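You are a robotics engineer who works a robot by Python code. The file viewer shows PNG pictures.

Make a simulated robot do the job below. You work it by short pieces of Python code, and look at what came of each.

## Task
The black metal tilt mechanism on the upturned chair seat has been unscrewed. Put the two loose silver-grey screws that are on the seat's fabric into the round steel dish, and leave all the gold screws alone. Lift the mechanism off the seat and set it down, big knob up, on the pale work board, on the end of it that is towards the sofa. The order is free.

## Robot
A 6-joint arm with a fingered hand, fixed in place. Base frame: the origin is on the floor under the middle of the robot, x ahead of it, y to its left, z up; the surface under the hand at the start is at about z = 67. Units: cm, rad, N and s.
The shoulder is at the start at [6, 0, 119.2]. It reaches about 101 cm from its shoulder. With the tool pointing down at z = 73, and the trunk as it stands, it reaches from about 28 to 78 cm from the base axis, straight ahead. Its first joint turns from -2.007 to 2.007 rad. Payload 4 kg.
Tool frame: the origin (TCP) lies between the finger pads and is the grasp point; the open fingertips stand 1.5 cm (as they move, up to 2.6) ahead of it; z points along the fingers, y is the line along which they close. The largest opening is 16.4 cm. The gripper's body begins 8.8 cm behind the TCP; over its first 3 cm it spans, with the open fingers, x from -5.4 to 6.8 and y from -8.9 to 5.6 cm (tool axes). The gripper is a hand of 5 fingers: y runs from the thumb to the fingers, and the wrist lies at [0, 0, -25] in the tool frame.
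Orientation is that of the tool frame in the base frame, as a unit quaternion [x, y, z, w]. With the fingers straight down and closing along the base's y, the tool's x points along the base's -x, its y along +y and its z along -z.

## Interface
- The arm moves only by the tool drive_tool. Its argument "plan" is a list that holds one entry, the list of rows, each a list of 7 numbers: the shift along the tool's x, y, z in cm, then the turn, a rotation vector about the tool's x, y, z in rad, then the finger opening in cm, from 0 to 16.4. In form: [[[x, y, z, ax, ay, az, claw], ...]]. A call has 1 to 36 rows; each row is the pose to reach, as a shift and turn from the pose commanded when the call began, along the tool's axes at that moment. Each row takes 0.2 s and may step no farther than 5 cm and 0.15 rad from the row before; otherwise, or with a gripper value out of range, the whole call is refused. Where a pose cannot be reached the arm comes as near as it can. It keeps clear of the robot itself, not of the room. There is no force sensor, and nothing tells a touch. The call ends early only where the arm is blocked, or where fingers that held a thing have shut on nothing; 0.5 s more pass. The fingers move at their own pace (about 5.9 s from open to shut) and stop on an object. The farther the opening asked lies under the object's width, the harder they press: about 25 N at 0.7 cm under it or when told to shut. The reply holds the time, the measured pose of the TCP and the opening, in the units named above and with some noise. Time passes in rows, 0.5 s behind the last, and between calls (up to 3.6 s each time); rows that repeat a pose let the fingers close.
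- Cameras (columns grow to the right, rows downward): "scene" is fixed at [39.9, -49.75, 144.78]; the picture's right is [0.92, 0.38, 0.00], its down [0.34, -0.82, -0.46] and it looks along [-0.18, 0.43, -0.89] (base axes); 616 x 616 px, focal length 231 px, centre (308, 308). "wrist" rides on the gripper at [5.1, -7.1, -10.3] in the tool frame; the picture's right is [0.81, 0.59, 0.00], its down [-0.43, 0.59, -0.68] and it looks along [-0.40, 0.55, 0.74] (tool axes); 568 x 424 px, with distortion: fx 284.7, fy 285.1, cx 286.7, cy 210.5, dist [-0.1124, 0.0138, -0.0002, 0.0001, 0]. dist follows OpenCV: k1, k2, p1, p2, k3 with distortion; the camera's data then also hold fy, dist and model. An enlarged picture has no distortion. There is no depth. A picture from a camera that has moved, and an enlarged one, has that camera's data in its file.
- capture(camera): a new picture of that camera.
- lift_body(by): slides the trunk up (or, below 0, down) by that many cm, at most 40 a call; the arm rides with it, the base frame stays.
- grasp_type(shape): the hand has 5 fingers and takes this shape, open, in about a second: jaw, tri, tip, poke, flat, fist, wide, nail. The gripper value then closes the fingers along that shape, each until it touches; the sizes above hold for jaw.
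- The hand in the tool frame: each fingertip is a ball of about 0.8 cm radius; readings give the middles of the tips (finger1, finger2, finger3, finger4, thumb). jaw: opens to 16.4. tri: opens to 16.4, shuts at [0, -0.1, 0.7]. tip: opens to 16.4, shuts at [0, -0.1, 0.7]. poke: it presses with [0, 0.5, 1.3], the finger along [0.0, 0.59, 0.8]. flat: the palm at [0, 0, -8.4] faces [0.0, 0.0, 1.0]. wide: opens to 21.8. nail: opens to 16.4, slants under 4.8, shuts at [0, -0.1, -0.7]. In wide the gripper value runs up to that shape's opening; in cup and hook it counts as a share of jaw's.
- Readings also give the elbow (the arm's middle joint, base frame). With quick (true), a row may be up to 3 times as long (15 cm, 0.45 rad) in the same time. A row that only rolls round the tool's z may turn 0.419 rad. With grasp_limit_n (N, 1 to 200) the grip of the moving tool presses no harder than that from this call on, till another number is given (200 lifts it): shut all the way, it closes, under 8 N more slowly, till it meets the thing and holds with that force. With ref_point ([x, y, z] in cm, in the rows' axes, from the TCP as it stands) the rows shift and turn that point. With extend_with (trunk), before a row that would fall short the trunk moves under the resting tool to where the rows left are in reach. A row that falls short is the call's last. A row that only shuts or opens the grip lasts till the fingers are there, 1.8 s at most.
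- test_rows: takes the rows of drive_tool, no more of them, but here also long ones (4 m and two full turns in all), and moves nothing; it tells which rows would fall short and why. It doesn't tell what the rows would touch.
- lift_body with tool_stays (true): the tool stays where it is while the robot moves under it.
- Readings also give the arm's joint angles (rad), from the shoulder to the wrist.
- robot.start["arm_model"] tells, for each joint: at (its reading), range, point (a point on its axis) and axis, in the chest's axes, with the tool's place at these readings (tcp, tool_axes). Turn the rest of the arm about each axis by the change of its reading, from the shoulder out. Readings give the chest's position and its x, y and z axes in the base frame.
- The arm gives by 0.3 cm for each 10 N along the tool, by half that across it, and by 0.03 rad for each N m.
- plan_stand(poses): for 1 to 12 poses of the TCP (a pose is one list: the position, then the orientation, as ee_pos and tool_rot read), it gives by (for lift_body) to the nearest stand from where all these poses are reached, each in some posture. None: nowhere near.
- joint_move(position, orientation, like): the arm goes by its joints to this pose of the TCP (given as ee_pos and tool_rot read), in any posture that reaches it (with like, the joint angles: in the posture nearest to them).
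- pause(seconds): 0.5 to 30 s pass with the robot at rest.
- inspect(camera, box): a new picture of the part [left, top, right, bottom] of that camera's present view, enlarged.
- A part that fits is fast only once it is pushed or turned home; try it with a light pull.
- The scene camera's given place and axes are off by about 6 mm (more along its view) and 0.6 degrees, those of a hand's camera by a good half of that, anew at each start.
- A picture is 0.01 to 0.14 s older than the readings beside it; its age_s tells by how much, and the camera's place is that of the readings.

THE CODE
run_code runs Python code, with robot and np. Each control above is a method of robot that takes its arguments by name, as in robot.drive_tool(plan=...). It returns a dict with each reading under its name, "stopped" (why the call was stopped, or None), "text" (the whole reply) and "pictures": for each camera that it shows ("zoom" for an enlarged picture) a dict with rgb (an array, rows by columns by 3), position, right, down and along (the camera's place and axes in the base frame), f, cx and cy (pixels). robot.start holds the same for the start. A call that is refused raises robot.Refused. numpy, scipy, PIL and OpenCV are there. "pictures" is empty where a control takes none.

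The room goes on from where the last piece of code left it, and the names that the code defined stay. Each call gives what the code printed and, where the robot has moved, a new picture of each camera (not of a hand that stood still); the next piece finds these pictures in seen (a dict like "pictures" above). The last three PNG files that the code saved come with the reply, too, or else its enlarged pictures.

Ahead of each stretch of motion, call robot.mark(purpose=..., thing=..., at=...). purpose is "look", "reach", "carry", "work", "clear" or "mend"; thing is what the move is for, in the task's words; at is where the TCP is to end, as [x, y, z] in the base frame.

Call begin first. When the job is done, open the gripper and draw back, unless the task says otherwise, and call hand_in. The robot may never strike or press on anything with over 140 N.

Request:
begin()

```text
The code runs in /workdir/runs/start0.
time_s: 0.0
ee_pos: [57.89, 12.77, 98.92]
tool_rot: [0.001, 1.0, -0.001, -0.001]
grip_width: 16.4
shape: jaw
fingertips: [[8.49, -2.84, 0.67], [5.3, 7.29, 0.62], [-5.37, 7.32, 0.74], [-8.53, -2.77, 0.69], [-0.06, -9.05, 0.69]]
joint angles: [-0.237, 0.51, 0.0, 1.794, 0.0, 0.838, -1.333]
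elbow: [25.85, 4.74, 148.04]
trunk travel left (down, up): [-72.0, 27.0]
chest position: [0.23, 0.17, 119.17]
chest axes: [[1.0, 0.0, -0.0016], [0.0, 1.0, -0.0013], [0.0016, 0.0013, 1.0]]
at 0 s; pictures: scene, wrist
```

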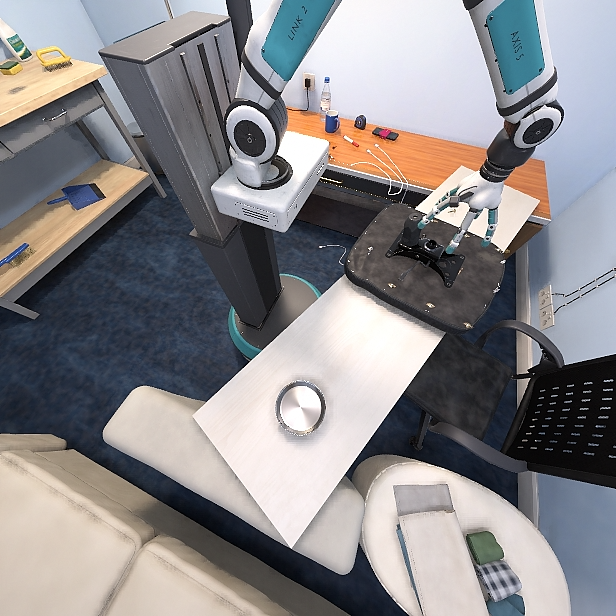

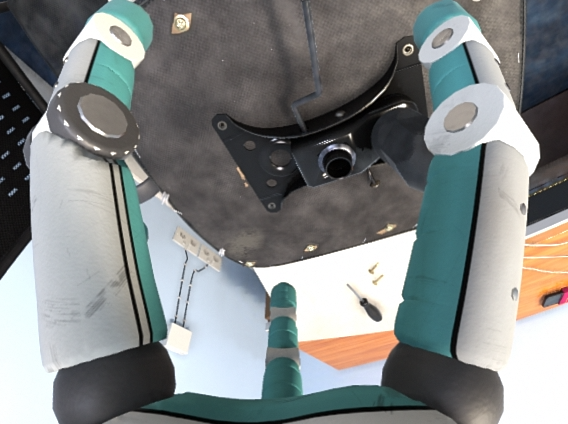

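```python
print(robot.start.keys())
print(robot.start['arm_model'])
for k,p in robot.start['pictures'].items():
    print(k,{a:b for a,b in p.items() if a!='rgb'})
r=robot.inspect(camera='scene',box=[335,180,515,360])
r2=robot.inspect(camera='scene',box=[380,200,480,300])
r3=robot.inspect(camera='wrist',box=[190,20,450,240])
```

```text
dict_keys(['stopped', 'text', 'time_s', 'ee_pos', 'tool_rot', 'grip_width', 'shape', 'fingertips', 'joint angles', 'elbow', 'trunk travel left (down, up)', 'chest position', 'chest axes', 'pictures', 'arm_model'])
{'at': [-0.23719, 0.50876, 0.0, 1.79402, 0.00017, 0.83811, -1.33396], 'range': [[-1.95477, 1.95477], [-0.31416, 2.70526], [0.0, 0.0], [0.03491, 2.56563], [-2.86234, 2.86234], [-1.41372, 1.41372], [-3.00197, 3.00197]], 'point': [[5.83, -0.14, -9.96], [5.81, -0.15, 0.04], [10.81, 1.05, 9.29], [25.78, 4.65, 28.99], [37.67, 7.53, 23.26], [57.58, 12.35, 4.93], [57.59, 12.36, -2.07]], 'axis': [[0.0016, 0.0013, -1.0], [-0.2349, 0.972, 0.0009], [0.0, 0.0, 0.0], [-0.2349, 0.972, 0.0009], [0.724, 0.1756, -0.667], [-0.2348, 0.972, 0.001], [0.0021, 0.0015, -1.0]], 'slides': [False, False, False, False, False, False, False], 'tcp': [57.63, 12.39, -20.07], 'tool_axes': [[-1.0, -0.0002, -0.0021], [-0.0002, 1.0, 0.0015], [0.0021, 0.0015, -1.0]]}
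scene {'position': array([ 39.9 , -49.75, 144.78]), 'right': array([0.924 , 0.3824, 0.    ]), 'down': array([ 0.3387, -0.8183, -0.4644]), 'along': array([-0.1776,  0.4291, -0.8856]), 'f': 230.6, 'cx': 308.0, 'cy': 308.0, 'age_s': 0.035}
wrist {'position': array([ 52.78,   5.61, 109.19]), 'right': array([-0.8094,  0.5873, -0.    ]), 'down': array([0.4326, 0.5963, 0.6763]), 'along': array([ 0.3972,  0.5474, -0.7367]), 'f': 284.7, 'cx': 286.7, 'cy': 210.5, 'fy': 285.1, 'dist': array([-1.124e-01,  1.380e-02, -2.000e-04,  1.000e-04,  0.000e+00]), 'model': 'radial', 'age_s': 0.017}
at 0 s; pictures: 002_zoom.png, 003_zoom.png, 004_zoom.png
```

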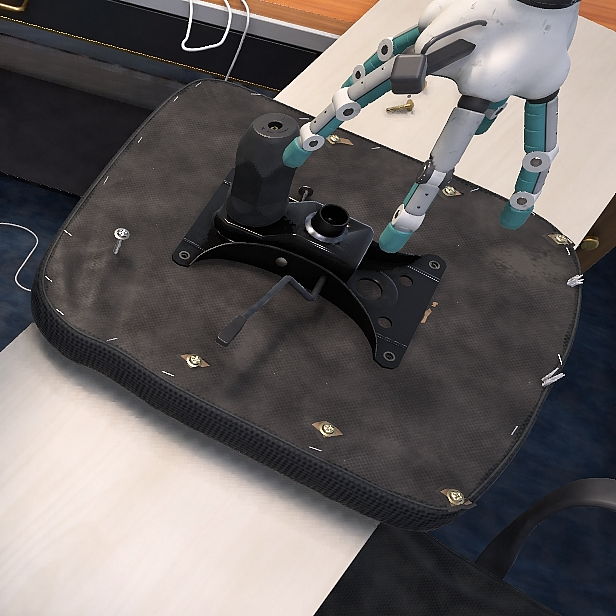

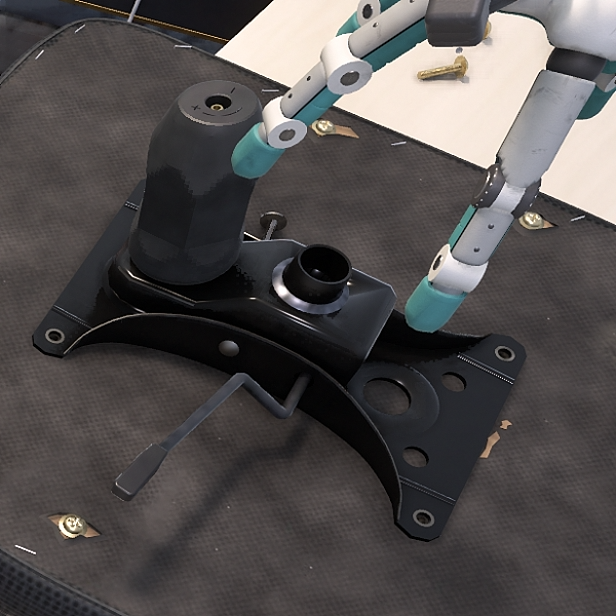

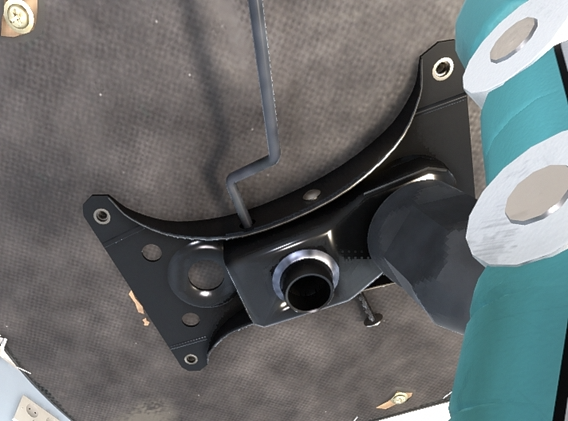

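```python
from PIL import Image
import cv2
for rr in (r,r2,r3):
    p=rr['pictures']['zoom']; print({a:b for a,b in p.items() if a!='rgb'}, p['rgb'].shape)
a=robot.inspect(camera='scene',box=[350,230,390,270])
b=robot.inspect(camera='scene',box=[405,218,445,258])
c=robot.inspect(camera='wrist',box=[340,150,410,202])
```

```text
{'position': array([ 39.9 , -49.75, 144.78]), 'right': array([0.924 , 0.3824, 0.    ]), 'down': array([ 0.3387, -0.8183, -0.4644]), 'along': array([-0.1776,  0.4291, -0.8856]), 'f': 789.1, 'cx': -92.4, 'cy': 438.0, 'age_s': 0.035} (616, 616, 3)
{'position': array([ 39.9 , -49.75, 144.78]), 'right': array([0.924 , 0.3824, 0.    ]), 'down': array([ 0.3387, -0.8183, -0.4644]), 'along': array([-0.1776,  0.4291, -0.8856]), 'f': 1420.3, 'cx': -443.5, 'cy': 665.3, 'age_s': 0.035} (616, 616, 3)
{'position': array([ 52.78,   5.61, 109.19]), 'right': array([-0.8094,  0.5873, -0.    ]), 'down': array([0.4326, 0.5963, 0.6763]), 'along': array([ 0.3972,  0.5474, -0.7367]), 'f': 498.9, 'cx': 216.9, 'cy': 367.4, 'age_s': 0.017} (421, 568, 3)
at 0 s; pictures: 005_zoom.png, 006_zoom.png, 007_zoom.png
```

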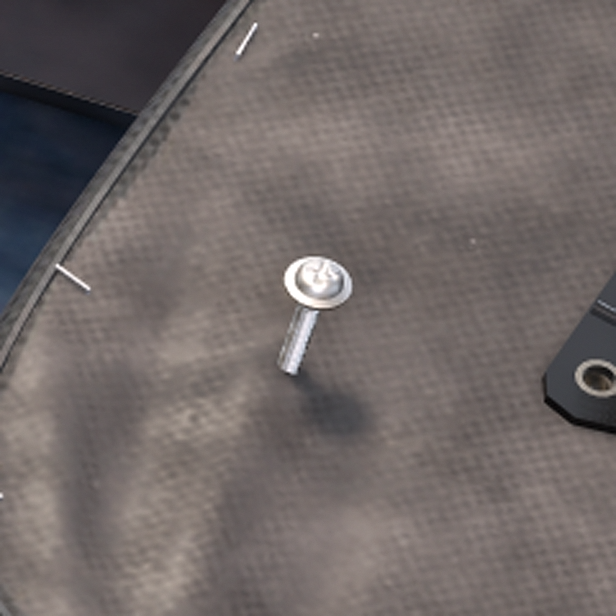

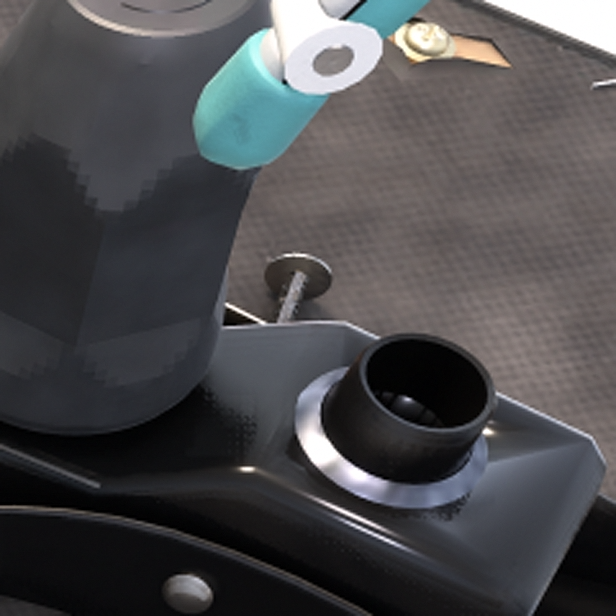

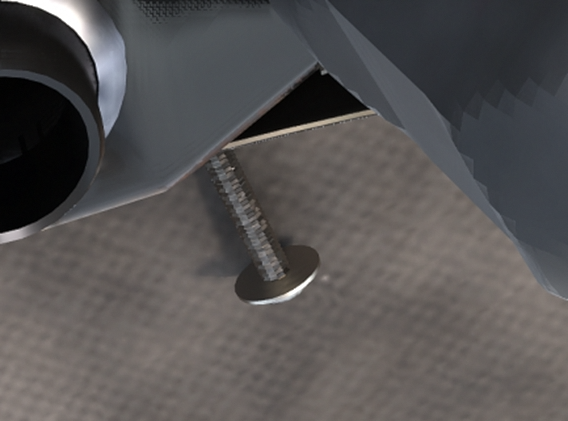

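```python
from scipy.spatial.transform import Rotation as Rot
np.set_printoptions(precision=2,suppress=True)
def ray(p,u,v):
    if 'dist' in p and p.get('dist') is not None:
        K=np.array([[p['f'],0,p['cx']],[0,p['fy'],p['cy']],[0,0,1]])
        x,y=cv2.undistortPoints(np.array([[[u,v]]],float),K,np.array(p['dist']))[0,0]
    else:
        x=(u-p['cx'])/p['f']; y=(v-p['cy'])/p.get('fy',p['f'])
    d=np.array(p['right'])*x+np.array(p['down'])*y+np.array(p['along'])
    return np.array(p['position'],float),d/np.linalg.norm(d)
def onz(p,u,v,z):
    o,d=ray(p,u,v); return o+d*(z-o[2])/d[2]
def tri(*obs):
    A=np.zeros((3,3));B=np.zeros(3);R=[]
    for p,u,v in obs:
        o,d=ray(p,u,v);M=np.eye(3)-np.outer(d,d);A+=M;B+=M@o;R.append((o,M))
    X=np.linalg.solve(A,B)
    return X,np.array([np.linalg.norm(M@(X-o)) for o,M in R])
def proj(p,X):
    d=np.array(X,float)-p['position'];z=d@p['along'];x=d@p['right']/z;y=d@p['down']/z
    if p.get('dist') is not None:
        k1,k2,p1,p2,k3=p['dist'];r2=x*x+y*y;s=1+k1*r2+k2*r2*r2
        x,y=x*s+2*p1*x*y+p2*(r2+2*x*x),y*s+p1*(r2+2*y*y)+2*p2*x*y
    return np.array([p['cx']+p['f']*x,p['cy']+p.get('fy',p['f'])*y])
Z=lambda r:r['pictures']['zoom']
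S0=robot.start['pictures']['scene'];W0=robot.start['pictures']['wrist']
s1,s2,w1=Z(r),Z(r2),Z(r3); sa,sb,wc=Z(a),Z(b),Z(c)
for n,ps,pw in [('A',(54,335),(442,68)),('B',(422,518),(101,215)),('C',(505,353),(190,359)),('tube',(324,263),(308,290)),('goldnear?',None,None),('goldfar',(323,128),(401,398))]:
    if ps: print(n,tri((s2,*ps),(w1,*pw)))
print('gold',tri((s1,328,429),(w1,17,15)))
print('gold2',tri((s1,449,191),(W0,311,247)))
print('screw2 head',tri((sb,298,276),(wc,277,274)))
for z in (66,67,68,70): print(z,'screw1 base',onz(sa,288,370,z),'head',onz(sa,318,282,z+3))
```

```text
A (array([45.87, 19.76, 73.24]), array([0.27, 0.27]))
B (array([70.07, 14.38, 72.94]), array([0.11, 0.11]))
C (array([73.9 , 30.41, 72.3 ]), array([0.23, 0.23]))
tube (array([59.36, 25.52, 79.36]), array([0.12, 0.12]))
goldfar (array([60.44, 52.51, 68.21]), array([0.37, 0.37]))
gold (array([65.1 ,  2.38, 73.3 ]), array([0.03, 0.03]))
gold2 (array([75.03, 44.93, 71.04]), array([0.24, 0.24]))
screw2 head (array([57.8 , 37.25, 71.49]), array([0.22, 0.22]))
66 screw1 base [38.52 23.4  66.  ] head [38.49 24.   69.  ]
67 screw1 base [38.54 22.47 67.  ] head [38.51 23.02 70.  ]
68 screw1 base [38.55 21.54 68.  ] head [38.53 22.05 71.  ]
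70 screw1 base [38.59 19.68 70.  ] head [38.57 20.1  73.  ]
at 0 s; pictures: none, as the robot has not moved
```

```python
d=robot.inspect(camera='scene',box=[180,290,440,550])
e=robot.inspect(camera='scene',box=[420,155,550,285])
f=robot.inspect(camera='wrist',box=[240,220,420,355])
sd,se,wf=Z(d),Z(e),Z(f)
```

```text
at 0 s; pictures: 008_zoom.png, 009_zoom.png, 010_zoom.png
```

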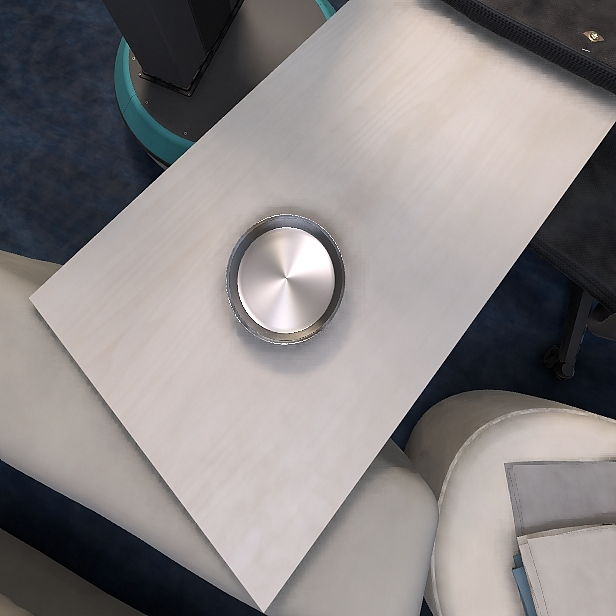

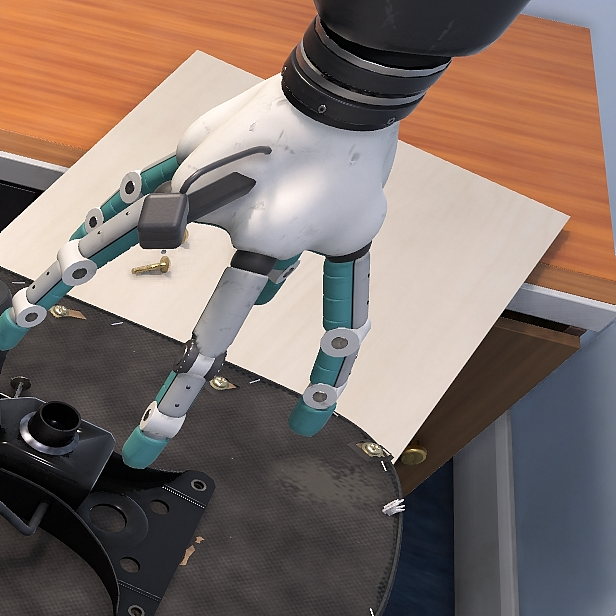

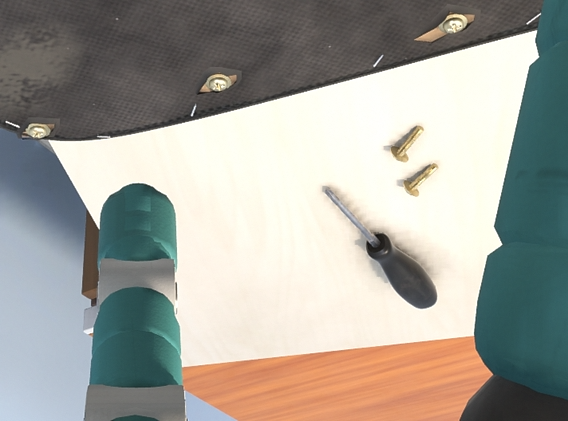

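```python
def ortho(p,x0,x1,y0,y1,z,s=10,grid=5):
    # picture: right = -y , up = +x
    xs=np.arange(x1,x0,-1/s);ys=np.arange(y1,y0,-1/s)
    X,Y=np.meshgrid(xs,ys,indexing='ij')
    D=np.stack([X,Y,np.full_like(X,z)],-1)-p['position']
    zz=D@p['along'];x=D@p['right']/zz;y=D@p['down']/zz
    if p.get('dist') is not None:
        k1,k2=p['dist'][:2];r2=x*x+y*y;sc=1+k1*r2+k2*r2*r2;x=x*sc;y=y*sc
    u=(p['cx']+p['f']*x-0.5).astype(np.float32);v=(p['cy']+p.get('fy',p['f'])*y-0.5).astype(np.float32)
    im=cv2.remap(np.ascontiguousarray(p['rgb']),u,v,cv2.INTER_CUBIC)
    ov=im.copy()
    for gx in np.arange(np.ceil(x0/grid)*grid,x1,grid):
        r_=int(round((x1-gx)*s));cv2.line(ov,(0,r_),(im.shape[1],r_),(0,255,0),1)
    for gy in np.arange(np.ceil(y0/grid)*grid,y1,grid):
        c_=int(round((y1-gy)*s));cv2.line(ov,(c_,0),(c_,im.shape[0]),(0,255,0),1)
    im=cv2.addWeighted(ov,0.25,im,0.75,0)
    for gx in np.arange(np.ceil(x0/grid)*grid,x1,grid):
        cv2.putText(im,'%g'%gx,(2,int((x1-gx)*s)-2),0,0.4,(255,60,60),1)
    for gy in np.arange(np.ceil(y0/grid)*grid,y1,grid):
        cv2.putText(im,'%g'%gy,(int((y1-gy)*s)+2,12),0,0.4,(255,60,60),1)
    return im
def save(im,n): Image.fromarray(im).save(n)
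save(ortho(sd,15,90,-70,10,67),'o1.png')
save(ortho(s1,25,95,-10,55,73,s=12),'o2.png')
for n,uv in [('c1',(29,299)),('c2',(264,612)),('e1',(350,0)),('e2',(614,127)),('dish',(286,279))]:
    print(n,onz(sd,*uv,67))
for n,uv in [('c3',(197,50)),('c4',(570,216))]:
    print(n,onz(se,*uv,67))
print(tri((se,133,271),(wf,421,128)),tri((se,166,265),(wf,399,154)))
print(tri((se,374,450),(wf,38,130)),tri((se,219,382),(wf,219,83)),tri((se,59,311),(wf,455,22)))
```

```text
c1 [  5.89 -60.11  67.  ]
c2 [ 46.09 -75.38  67.  ]
e1 [28.45 -1.62 67.  ]
e2 [72.42 -7.49 67.  ]
dish [ 35.58 -45.25  67.  ]
c3 [ 69.59 104.76  67.  ]
c4 [109.1  89.2  67. ]
(array([ 78.09, 107.14,  36.3 ]), array([0.13, 0.13])) (array([74.92, 82.27, 55.76]), array([0.46, 0.46]))
(array([87.39, 40.12, 72.66]), array([0.4, 0.4])) (array([75.04, 44.97, 71.22]), array([0.34, 0.34])) (array([60.28, 51.59, 68.92]), array([0.3, 0.3]))
at 0 s; pictures: o1.png, o2.png
```

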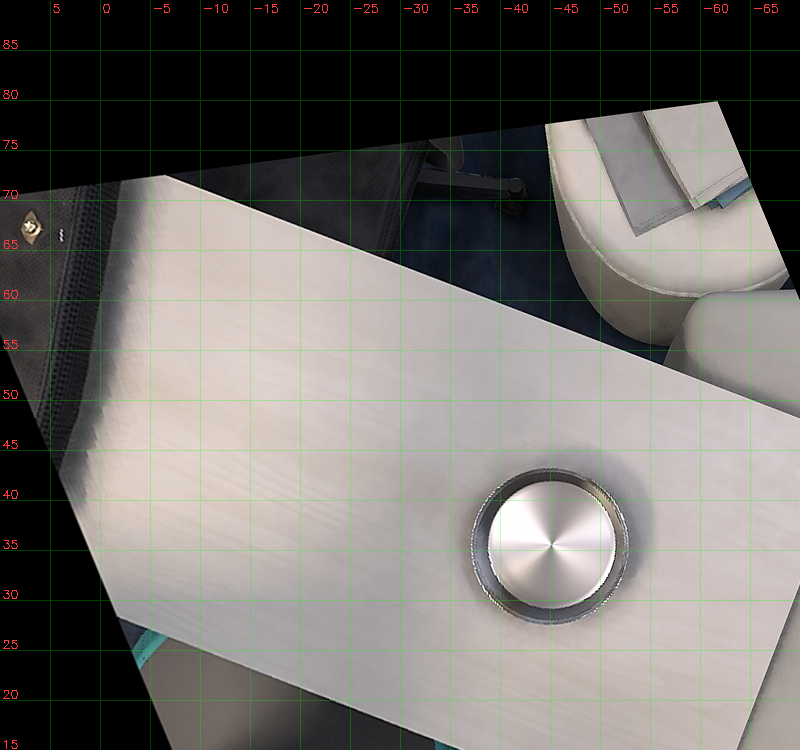

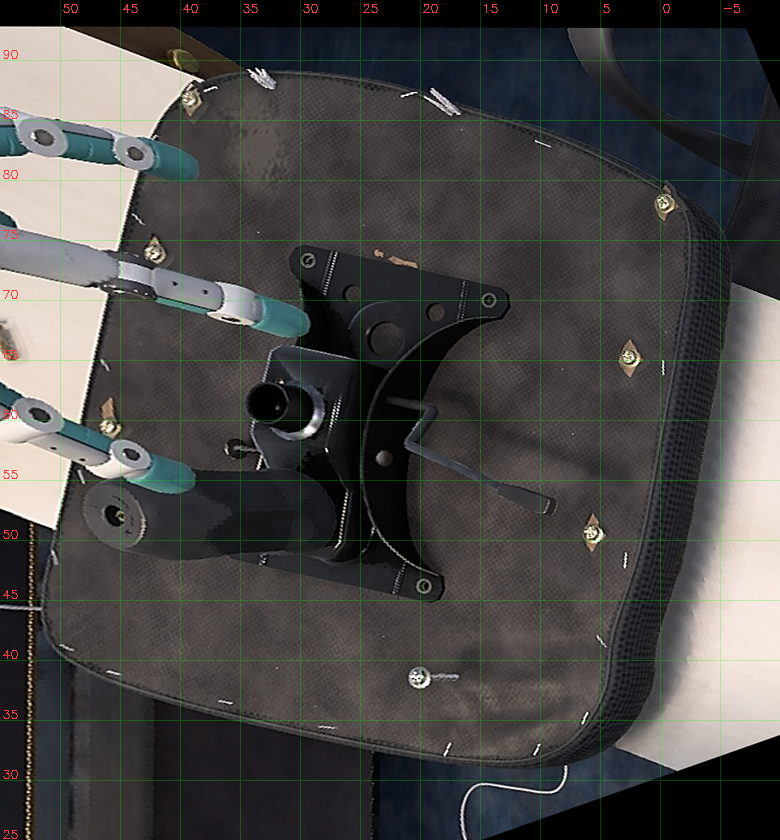

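```python
def gam(im,g=0.55): return (255*(im/255.)**g).astype(np.uint8)
def big(im,k=1.5): return cv2.resize(im,None,fx=k,fy=k,interpolation=cv2.INTER_CUBIC)
sk=Z(robot.inspect(camera='scene',box=[382,205,452,275]))
wk=Z(robot.inspect(camera='wrist',box=[280,70,450,200]))
save(big(gam(sk['rgb'])),'k1.png');save(big(gam(wk['rgb'])),'k2.png')
print({a:b for a,b in sk.items() if a!='rgb'});print({a:b for a,b in wk.items() if a!='rgb'})
```

```text
{'position': array([ 39.9 , -49.75, 144.78]), 'right': array([0.92, 0.38, 0.  ]), 'down': array([ 0.34, -0.82, -0.46]), 'along': array([-0.18,  0.43, -0.89]), 'f': 2029.1, 'cx': -651.2, 'cy': 906.4, 'age_s': 0.035}
{'position': array([ 52.78,   5.61, 109.19]), 'right': array([-0.81,  0.59, -0.  ]), 'down': array([0.43, 0.6 , 0.68]), 'along': array([ 0.4 ,  0.55, -0.74]), 'f': 856.5, 'cx': 30.9, 'cy': 452.5, 'age_s': 0.017}
at 0 s; pictures: k1.png, k2.png
```

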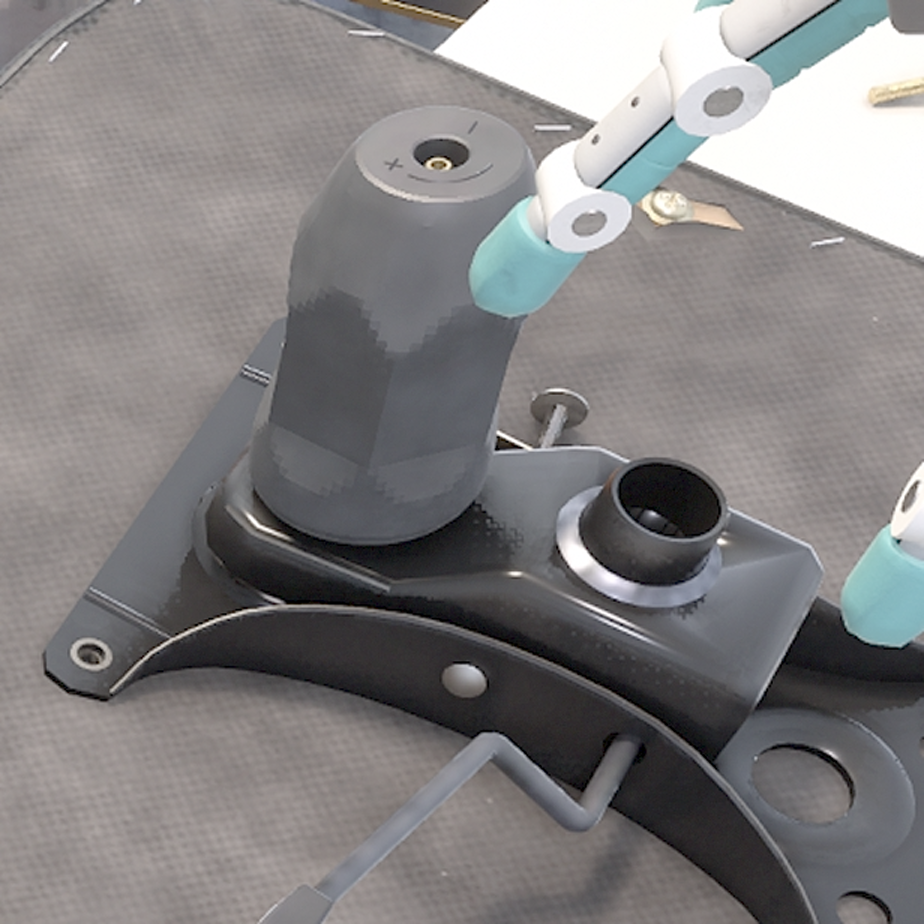

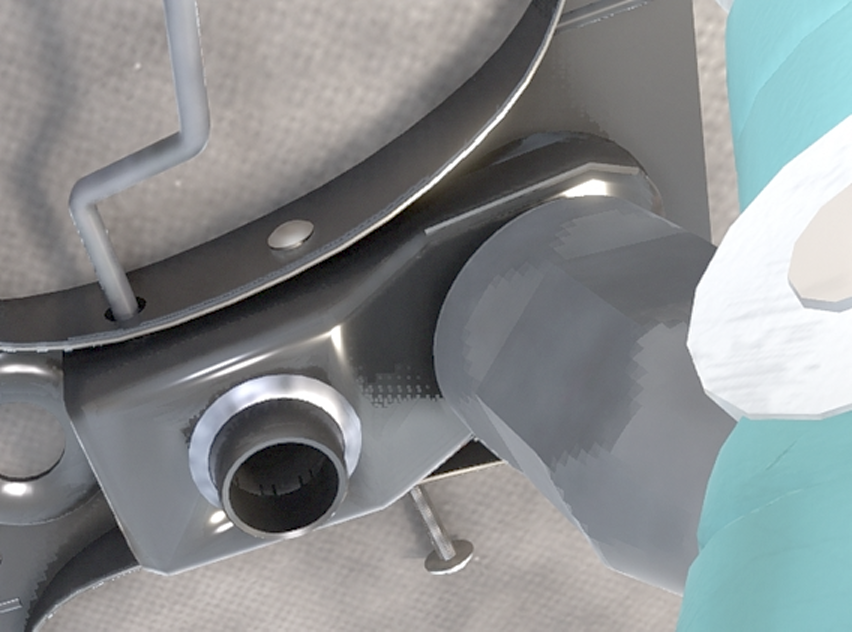

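```python
from scipy.optimize import least_squares
def circ_res(c,n,rad,p,pts,k=1.5):
    out=[]
    for u,v in pts:
        o,d=ray(p,u/k,v/k);t=((c-o)@n)/(d@n);out.append(np.linalg.norm(o+t*d-c)-rad)
    return out
ax=np.array([0.976,-0.217,0]);nx=np.array([0.217,0.976,0])
Bc=onz(s2,422,518,73.2);Cc=onz(s2,505,353,73.2);Ac=onz(s2,54,335,73.2)
print(Ac,Bc,Cc);print('wrist',onz(w1,442,68,73.2),onz(w1,101,215,73.2),onz(w1,190,359,73.2))
mid=(Bc+Cc)/2
bs=[(252,480),(262,505),(290,530),(330,543),(370,545),(420,535),(460,513),(483,485)]
bw=[(620,197),(570,197),(520,215),(480,248),(448,295),(434,345),(443,395)]
ts=[(356,153),(375,122),(410,109),(445,105),(490,113),(523,137),(527,160),(510,186),(470,200),(430,202),(385,191),(363,173)]
for lean in (0,0.08,0.16,0.24):
    n=np.array([0,0,1])*np.cos(lean)-ax*np.sin(lean)
    s=least_squares(lambda x:circ_res(x[:3],n,x[3],sk,bs)+circ_res(x[:3],n,x[3],wk,bw),[51,26,77,3.3])
    t=least_squares(lambda x:circ_res(x[:3],n,x[3],sk,ts)+[10*((x[:3]-mid)@nx)],[50,26,87,2.3])
    print(lean,s.x,round(s.cost,4),(s.x[:3]-mid)@nx,t.x,round(t.cost,4))
print('rivet',tri((sk,464/1.5,679/1.5),(wk,291/1.5,236/1.5)))
print('lever bend',tri((sk,494/1.5,744/1.5),(wk,195/1.5,143/1.5)))
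print('lever hole',tri((sk,626/1.5,745/1.5),(wk,125/1.5,310/1.5)))
print('tube',tri((sk,668/1.5,499/1.5),(wk,283/1.5,487/1.5)))
print('house corner',tri((sk,820/1.5,568/1.5),(wk,142/1.5,568/1.5)))
print('lever tip',onz(s2,120,497,76.5))
```

```text
[46.09 19.6  73.2 ] [69.85 14.1  73.2 ] [73.25 29.22 73.2 ]
wrist [45.61 19.93 73.2 ] [70.07 14.34 73.2 ] [73.64 29.94 73.2 ]
0 [51.27 28.18 75.49  3.72] 0.4014 1.9638280903097363 [49.64 26.53 87.32  2.12] 0.2868
0.08 [51.43 27.93 75.48  3.53] 0.4076 1.7567933020737 [49.63 26.53 87.33  2.11] 0.1131
0.16 [51.57 27.74 75.48  3.4 ] 0.4315 1.6018906512891553 [49.63 26.53 87.33  2.13] 0.018
0.24 [51.69 27.61 75.47  3.33] 0.4862 1.50000314772767 [49.62 26.54 87.34  2.15] 0.0116
rivet (array([56.35, 21.96, 74.14]), array([0.18, 0.18]))
lever bend (array([56.91, 17.24, 76.77]), array([0.21, 0.21]))
lever hole (array([61.23, 21.05, 74.32]), array([0.08, 0.08]))
tube (array([59.58, 26.22, 78.7 ]), array([0.12, 0.12]))
house corner (array([65.  , 27.8 , 76.46]), array([0.1, 0.1]))
lever tip [52.14  5.97 76.5 ]
at 0 s; pictures: none, as the robot has not moved
```

```python
from scipy.interpolate import PchipInterpolator
R0=Rot.from_quat([0,1,0,0])
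def yawR(psi): return Rot.from_rotvec([0,0,psi])*R0
cmd={'p':np.array(robot.start['ee_pos'],float),'R':Rot.from_quat(robot.start['tool_rot']),'g':16.4}
def to_rows(poses):
    Ri=cmd['R'].inv();rows=[];prev=np.zeros(3)
    for p,R,g in poses:
        rv=(Ri*R).as_rotvec();an=np.linalg.norm(rv)
        if an>1e-6:
            alt=rv/an*(an-2*np.pi)
            if np.linalg.norm(alt-prev)<np.linalg.norm(rv-prev): rv=alt
        prev=rv
        rows.append([float(x) for x in (*Ri.apply(np.array(p)-cmd['p']),*rv,g)])
    return rows
def steps(poses):
    P=[(cmd['p'],cmd['R'])]+[(np.array(p),R) for p,R,g in poses]
    return max(np.linalg.norm(P[i+1][0]-P[i][0]) for i in range(len(poses))),max((P[i][1].inv()*P[i+1][1]).magnitude() for i in range(len(poses)))
log=[]
def go(poses,**kw):
    res=robot.drive_tool(plan=[to_rows(poses)],**kw)
    cmd['p']=np.array(poses[-1][0],float);cmd['R']=poses[-1][1];cmd['g']=poses[-1][2]
    log.append(res)
    print(res['text']);print('stopped',res['stopped'],'| pos err',np.array(res['ee_pos'])-cmd['p'],'rot err(mrad)',1000*(Rot.from_quat(res['tool_rot'])*cmd['R'].inv()).as_rotvec())
    return res
def ease(n): 
    t=np.arange(1,n+1)/n; return 0.5-0.5*np.cos(np.pi*t)
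def bez(P,s):
    P=[np.array(p,float) for p in P]
    while len(P)>1: P=[P[i]*(1-s)+P[i+1]*s for i in range(len(P)-1)]
    return P[0]
def path(ctrl,R1,g1,n,start=None,rs=(0,1),gs=(0,1)):
    p0,Ra,g0=start if start else (cmd['p'],cmd['R'],cmd['g'])
    pts=np.array([bez([p0]+list(ctrl),s) for s in np.linspace(0,1,300)])
    L=np.r_[0,np.cumsum(np.linalg.norm(np.diff(pts,axis=0),axis=1))]+np.linspace(0,1e-6,300)
    rv=(R1*Ra.inv()).as_rotvec();out=[]
    for i,s in enumerate(ease(n)):
        p=np.array([np.interp(s*L[-1],L,pts[:,k]) for k in range(3)])
        t=(i+1)/n
        a=np.clip((t-rs[0])/(rs[1]-rs[0]),0,1);a=0.5*a+0.5*(0.5-0.5*np.cos(np.pi*a))
        b=np.clip((t-gs[0])/(gs[1]-gs[0]),0,1)
        out.append((p,Rot.from_rotvec(rv*a)*Ra,g0+(g1-g0)*b))
    return out
lean=0.2
nk=np.array([0,0,1])*np.cos(lean)-ax*np.sin(lean)
Rtilt=Rot.from_rotvec(np.cross([0,0,1],nk)/np.sin(lean)*lean)
Rg=Rtilt*yawR(0)
top=np.array([49.6,26.8,87.2])
pre=top+6.5*nk
# check of the later placing pose
Rp=Rot.from_rotvec([0,0,np.radians(-188)])*Rg
print(robot.plan_stand(poses=[[*map(float,top-5.8*nk),*map(float,Rg.as_quat())],[49.,-33.,75.5,*map(float,Rp.as_quat())],[49.,-33.,92.,*map(float,Rp.as_quat())]])['text'])
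P=path([[52,23,98],pre],Rg,11.5,10)
print(steps(P));print(robot.test_rows(plan=[to_rows(P)])['text'])
robot.mark(purpose='reach',thing='tilt mechanism (big knob)',at=[float(x) for x in top-5.8*nk])
res=go(P)
```

```text
by: -10.0
(np.float64(2.827113034979685), 0.025642841634405153)
every row is in reach
fingertips at the last pose, as now bent (base frame): [[40.1, 24.0, 91.4], [43.2, 34.1, 91.6], [53.6, 34.1, 93.6], [56.7, 24.1, 94.7], [48.4, 17.8, 93.3]]
time_s: 3.1
ee_pos: [48.26, 26.87, 93.61]
tool_rot: [-0.002, 0.995, -0.021, 0.097]
grip_width: 11.31
shape: jaw
fingertips: [[6.19, -2.07, 0.71], [3.83, 5.33, 0.68], [-3.8, 5.34, 0.78], [-6.22, -2.0, 0.6], [0.0, -6.59, 0.65]]
joint angles: [-0.639, 0.476, 0.0, 2.039, -0.307, 0.511, -0.675]
elbow: [21.77, 11.46, 148.49]
joints allow a turn about the tool's z of: [3.665, -2.269]
trunk travel left (down, up): [-72.0, 27.0]
chest position: [0.19, 0.26, 119.08]
chest axes: [[1.0, 0.0, -0.0011], [0.0, 1.0, -0.0019], [0.0011, 0.0019, 1.0]]
stopped None | pos err [-0.08 -0.21  0.04] rot err(mrad) [0.93 0.96 4.09]
at 3 s; pictures: scene, wrist
```

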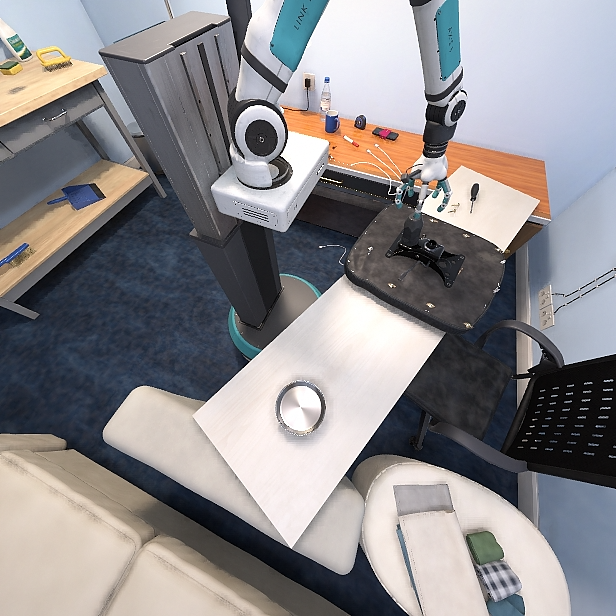

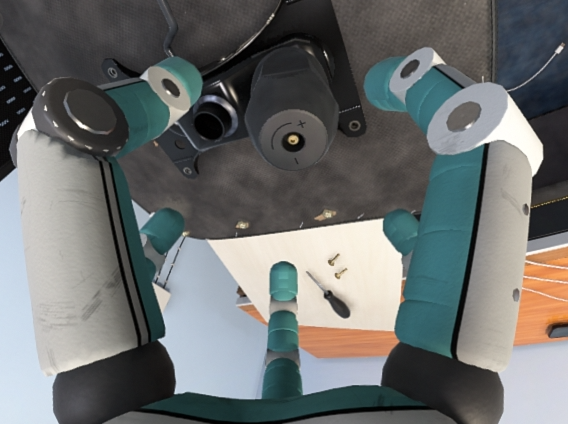

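```python
W1=seen['wrist'];S1=seen['scene']
w2=Z(robot.inspect(camera='wrist',box=[170,25,380,185]))
w3=Z(robot.inspect(camera='wrist',box=[215,195,395,330]))
s3=Z(robot.inspect(camera='scene',box=[390,165,510,285]))
save(big(gam(w2['rgb'])),'k1.png');save(big(w3['rgb']),'k2.png');save(big(gam(s3['rgb'],0.8)),'k3.png')
print({a:b for a,b in w2.items() if a!='rgb'})
```

```text
{'position': array([ 41.26,  20.15, 102.99]), 'right': array([-0.79,  0.58, -0.18]), 'down': array([0.29, 0.63, 0.72]), 'along': array([ 0.53,  0.52, -0.67]), 'f': 690.4, 'cx': 315.4, 'cy': 482.9, 'age_s': 0.03}
at 3 s; pictures: k1.png, k2.png, k3.png
```

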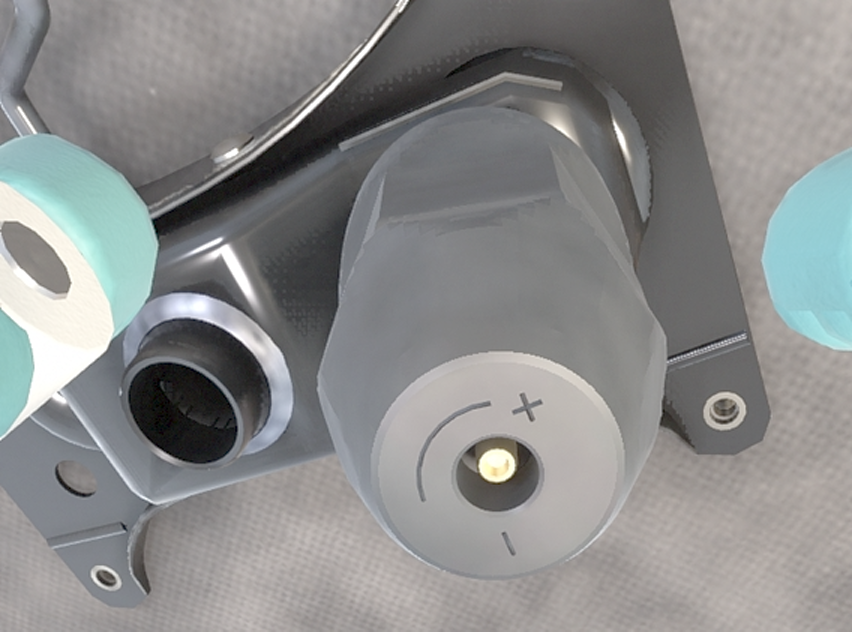

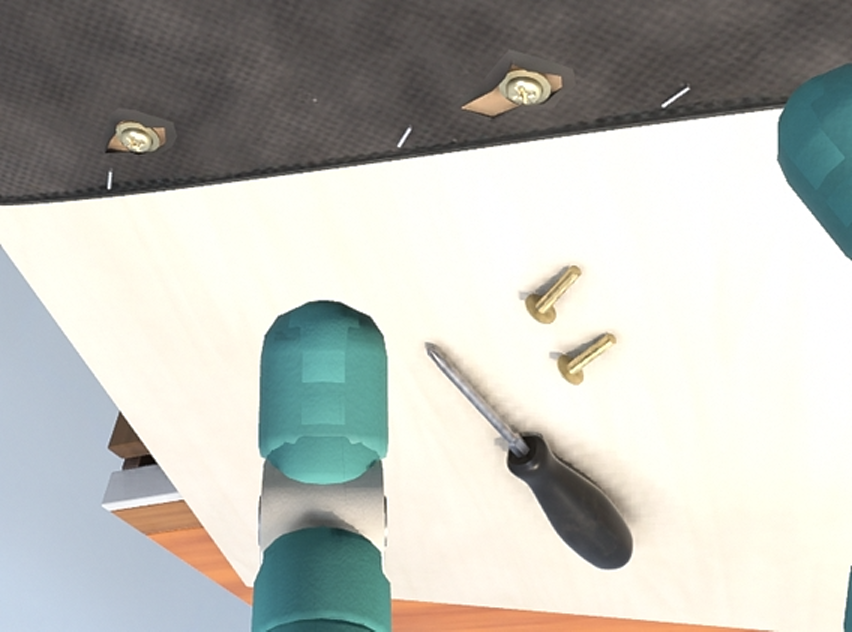

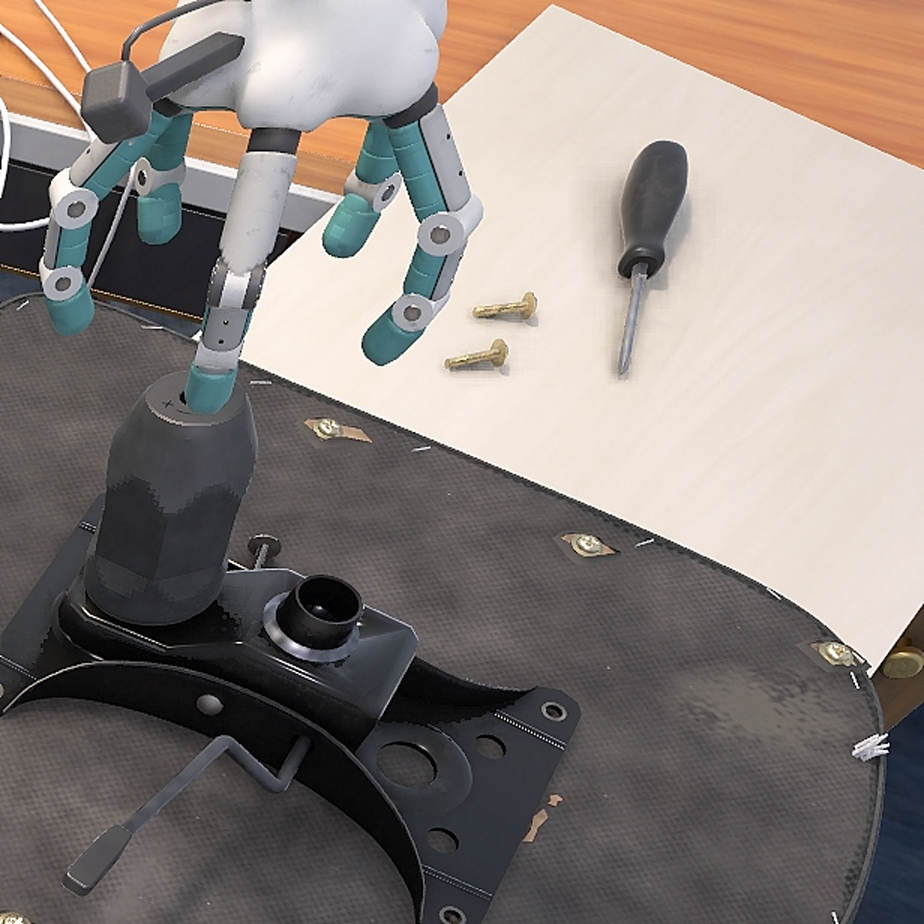

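```python
k=1.5
OBS={ # name: [(picture, view id, u, v)]
'A':[(s2,'S',54,335),(w1,0,442,68)],
'B':[(s2,'S',422,518),(w1,0,101,215),(W1,1,112.5,73)],
'C':[(s2,'S',505,353),(w1,0,190,359),(w2,1,105/k,577/k)],
'tube':[(sk,'S',668/k,499/k),(wk,0,283/k,487/k),(w2,1,185/k,411/k)],
'top':[(sk,'S',442/k,154/k),(w2,1,497/k,474/k)],
'plus':[(sk,'S',393/k,164/k),(w2,1,527/k,407/k)],
'minus':[(sk,'S',472/k,128/k),(w2,1,508/k,543/k)],
'g1':[(s1,'S',328,429),(w1,0,17,15)],
'g2':[(s3,'S',588/k,543/k),(wf,0,219,84),(w3,1,137/k,139/k)],
'g3':[(s3,'S',327/k,427/k),(wf,0,455,23),(w3,1,524/k,91/k)],
'g4':[(s3,'S',836/k,652/k),(wf,0,38,131)],
'st1':[(s3,'S',421/k,449/k),(wf,0,378,61),(w3,1,404/k,137/k)],
'st2':[(s3,'S',644/k,542/k),(wf,0,194,112),(w3,1,110/k,180/k)],
'st3':[(s3,'S',260/k,382/k),(w3,1,676/k,97/k)],
'lg1':[(s3,'S',447/k,364/k),(wf,0,421,128),(w3,1,577/k,270/k)],
'lg2':[(s3,'S',475/k,313/k),(wf,0,436,166),(w3,1,613/k,338/k)],
'sdtip':[(s3,'S',622/k,378/k),(wf,0,324,187),(w3,1,427/k,344/k)],
'rivet':[(sk,'S',464/k,679/k),(wk,0,291/k,236/k)],
'bend':[(sk,'S',494/k,744/k),(wk,0,195/k,143/k)],
}
def adj(p,c,e=None):
    q=dict(p);M=np.stack([p['right'],p['down'],p['along']],1)
    if e is not None: c=c+e
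    M2=M@Rot.from_rotvec(c[3:]).as_matrix()
    q['position']=p['position']+M@c[:3];q['right'],q['down'],q['along']=M2.T
    return q
CAL={}
def bundle(extra=None,show=True):
    names=list(OBS);views=sorted({o[1] for n in names for o in OBS[n] if o[1]!='S'})
    X0=np.concatenate([tri(*[(o[0],o[2],o[3]) for o in OBS[n]])[0] for n in names])
    nv=len(views)
    def unpack(x): return x[:6],x[6:12],{v:x[12+6*i:18+6*i] for i,v in enumerate(views)},{n:x[12+6*nv+3*i:15+6*nv+3*i] for i,n in enumerate(names)}
    def fun(x,det=False):
        cs,cw,ev,X=unpack(x);r=[];D={}
        for n in names:
            for p,vid,u,v in OBS[n]:
                q=adj(p,cs) if vid=='S' else adj(p,cw,ev[vid])
                e=(proj(q,X[n])-[u+0.3,v+0.3]);r+=list(e/max(0.7,p['f']*0.0007));D.setdefault(n,[]).append(round(float(np.linalg.norm(e)),1))
        r+=list(cs/[.35,.35,.6,.007,.007,.007])+list(cw/[.2,.2,.3,.004,.004,.004])
        for v in views: r+=list(ev[v]/[.06,.06,.06,.0015,.0015,.0015])
        if extra: r+=extra(X)
        return D if det else np.array(r)
    s=least_squares(fun,np.r_[np.zeros(12+6*nv),X0],x_scale='jac',loss='soft_l1',f_scale=2)
    cs,cw,ev,X=unpack(s.x);sd_=unpack(np.sqrt(np.diag(np.linalg.inv(s.jac.T@s.jac))))
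    CAL.update(cs=cs,cw=cw,ev=ev,X=X);D=fun(s.x,True)
    print('cost',s.cost,'cs',cs[:3],cs[3:]*1000,'cw',cw[:3],cw[3:]*1000)
    if show:
        for n in names: print(n,X[n],sd_[3][n],D[n])
ex=lambda X:[(X['A'][2]-X['B'][2])/.1,(X['C'][2]-X['B'][2])/.1,(X['g1'][2]-X['g2'][2])/.15,(X['g3'][2]-X['g2'][2])/.15,(X['g4'][2]-X['g2'][2])/.15,(X['lg1'][2]-X['lg2'][2])/.05]
bundle(ex)
print('D',onz(adj(w2,CAL['cw'],CAL['ev'][1]),724/k,410/k,CAL['X']['C'][2]))
```

```text
cost 14.722120373580601 cs [-0.46 -0.19 -0.3 ] [ 2.04  4.59 -2.85] cw [-0.16  0.02  0.37] [ 1.54  1.98 -3.4 ]
A [45.98 19.62 73.9 ] [0.26 0.29 0.32] [0.7, 0.3]
B [69.77 14.3  73.88] [0.28 0.28 0.31] [0.9, 0.5, 1.1]
C [73.16 29.46 73.88] [0.3  0.31 0.31] [0.4, 0.4, 0.2]
tube [59.09 24.71 80.79] [0.25 0.28 0.27] [1.0, 0.6, 0.9]
top [49.48 27.05 87.67] [0.25 0.27 0.27] [0.5, 0.1]
plus [48.36 26.29 87.57] [0.24 0.27 0.27] [0.0, 0.0]
minus [50.07 28.29 87.77] [0.25 0.27 0.27] [0.8, 0.1]
g1 [65.04  2.6  73.85] [0.26 0.26 0.32] [0.2, 0.1]
g2 [73.76 42.47 73.86] [0.32 0.36 0.32] [0.2, 0.1, 0.2]
g3 [59.23 46.01 73.93] [0.3  0.38 0.33] [0.3, 1.4, 1.4]
g4 [86.54 39.42 73.86] [0.38 0.38 0.35] [0.1, 0.0]
st1 [64.5  46.66 73.65] [0.31 0.38 0.34] [0.3, 0.2, 0.0]
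st2 [76.72 44.02 73.72] [0.34 0.38 0.34] [0.8, 0.9, 0.2]
st3 [55.14 48.56 73.7 ] [0.31 0.46 0.4 ] [0.2, 0.1]
lg1 [67.33 63.84 67.16] [0.37 0.57 0.43] [0.4, 0.1, 0.1]
lg2 [68.43 69.57 67.15] [0.39 0.63 0.43] [0.1, 0.2, 0.3]
sdtip [77.81 66.98 67.08] [0.42 0.6  0.44] [0.2, 0.3, 0.1]
rivet [56.19 21.29 75.59] [0.26 0.29 0.34] [0.4, 0.1]
bend [56.73 16.85 77.97] [0.25 0.28 0.33] [2.4, 0.4]
D [49.31 34.76 73.88]
at 3 s; pictures: none, as the robot has not moved
```

```python
AS=lambda p:adj(p,CAL['cs'])
AW=lambda p,v=None:adj(p,CAL['cw'],CAL['ev'].get(v))
tw=[(371,470),(385,412),(430,368),(497,351),(560,366),(607,410),(625,470),(605,535),(560,570),(500,580),(440,570),(390,530)]
bw2=[(480,108),(440,114),(400,135),(365,180),(345,235),(520,111),(560,130),(600,175),(625,230)]
def f_(x):
    T=x[:3];Bq=x[3:6];n=(T-Bq)/np.linalg.norm(T-Bq)
    return circ_res(T,n,x[6],AS(sk),ts)+circ_res(T,n,x[6],AW(w2,1),tw)+circ_res(Bq,n,x[7],AS(sk),bs)+circ_res(Bq,n,x[7],AW(wk,0),bw)+circ_res(Bq,n,x[7],AW(w2,1),bw2)
s=least_squares(f_,[49.5,27,87.7,51.5,26.5,77.5,2.2,3.2]);print(s.x,s.cost)
T=s.x[:3];Bq=s.x[3:6];n=(T-Bq)/np.linalg.norm(T-Bq);print(n,np.linalg.norm(T-Bq),np.arccos(n[2]))
for nm,uv in [('c1',(29,299)),('c2',(264,612)),('e1',(350,0)),('e2',(614,127)),('dish',(286,279))]:
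    print(nm,onz(AS(sd),*uv,67))
```

```text
[49.46 27.06 87.71 51.55 26.48 77.32  2.19  3.31] 0.11646218538851216
[-0.2   0.05  0.98] 10.614116765149792 0.20620138276665104
c1 [  5.71 -59.98  67.  ]
c2 [ 46.01 -75.31  67.  ]
e1 [28.25 -1.15 67.  ]
e2 [72.57 -6.95 67.  ]
dish [ 35.46 -45.07  67.  ]
at 3 s; pictures: none, as the robot has not moved
```

```python
gp=T-6.1*n
robot.mark(purpose='reach',thing='tilt mechanism (big knob)',at=[float(x) for x in gp])
P=path([gp],Rg,9.0,9,gs=(0.3,1))
P+=[(gp,Rg,0.0)]*2
res=go(P,grasp_limit_n=60)
```

```text
time_s: 7.6
ee_pos: [50.67, 26.53, 81.66]
tool_rot: [-0.003, 0.995, -0.021, 0.097]
grip_width: 5.82
shape: jaw
fingertips: [[3.62, -1.19, 0.65], [2.3, 3.28, 0.65], [-2.01, 2.95, 0.65], [-2.92, -0.99, 0.49], [0.07, -3.42, 0.6]]
joint angles: [-0.604, 0.784, 0.0, 1.925, -0.461, 0.328, -0.541]
elbow: [28.63, 15.8, 141.4]
joints allow a turn about the tool's z of: [3.491, -2.443]
trunk travel left (down, up): [-72.0, 27.0]
chest position: [0.32, 0.27, 119.19]
chest axes: [[1.0, -0.0001, -0.0017], [0.0001, 1.0, -0.002], [0.0017, 0.002, 1.0]]
stopped None | pos err [ 0.01 -0.19 -0.08] rot err(mrad) [0.74 1.   6.08]
at 8 s; pictures: scene, wrist
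```

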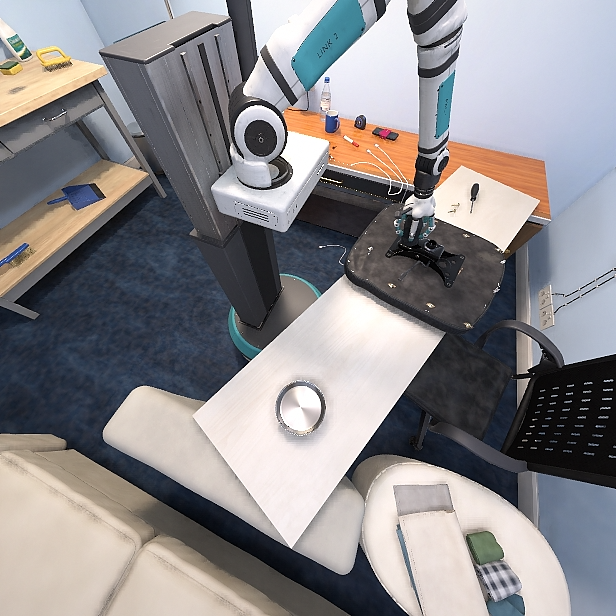

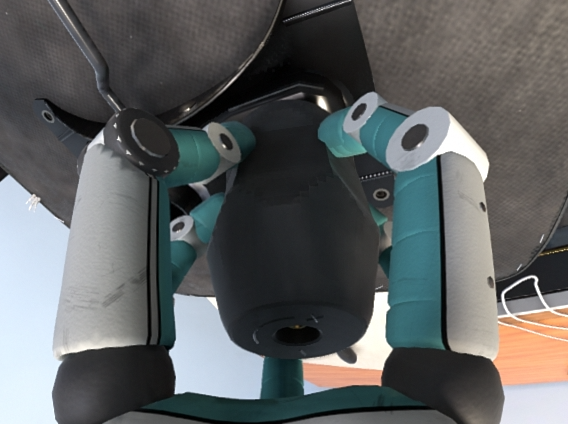

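```python
W2=seen['wrist']
s4=Z(robot.inspect(camera='scene',box=[380,200,480,300]))
robot.mark(purpose='carry',thing='tilt mechanism',at=[48.5,-33.0,75.0])
up=gp+[0,0,8]
res=go(path([up],Rg,0.0,8))
s5=Z(robot.inspect(camera='scene',box=[380,190,490,300]))
save(big(gam(s4['rgb'],0.7),1.3),'k1.png');save(big(gam(s5['rgb'],0.7),1.5),'k2.png')
```

```text
time_s: 9.5
ee_pos: [50.55, 26.53, 89.62]
tool_rot: [0.002, 0.996, -0.017, 0.089]
grip_width: 5.76
shape: jaw
fingertips: [[3.42, -1.62, 0.47], [2.09, 3.31, 0.59], [-1.9, 3.11, 0.63], [-2.95, -1.44, 0.65], [0.07, -3.42, 0.6]]
joint angles: [-0.599, 0.593, 0.0, 1.974, -0.295, 0.461, -0.71]
elbow: [24.68, 12.82, 146.35]
joints allow a turn about the tool's z of: [3.665, -2.269]
trunk travel left (down, up): [-72.0, 27.0]
chest position: [0.27, 0.19, 119.06]
chest axes: [[1.0, 0.0, -0.0023], [0.0, 1.0, -0.0024], [0.0023, 0.0024, 1.0]]
stopped None | pos err [-0.11 -0.19 -0.12] rot err(mrad) [ 9.71 16.9  -3.44]
at 10 s; pictures: scene, wrist, k1.png, k2.png
```

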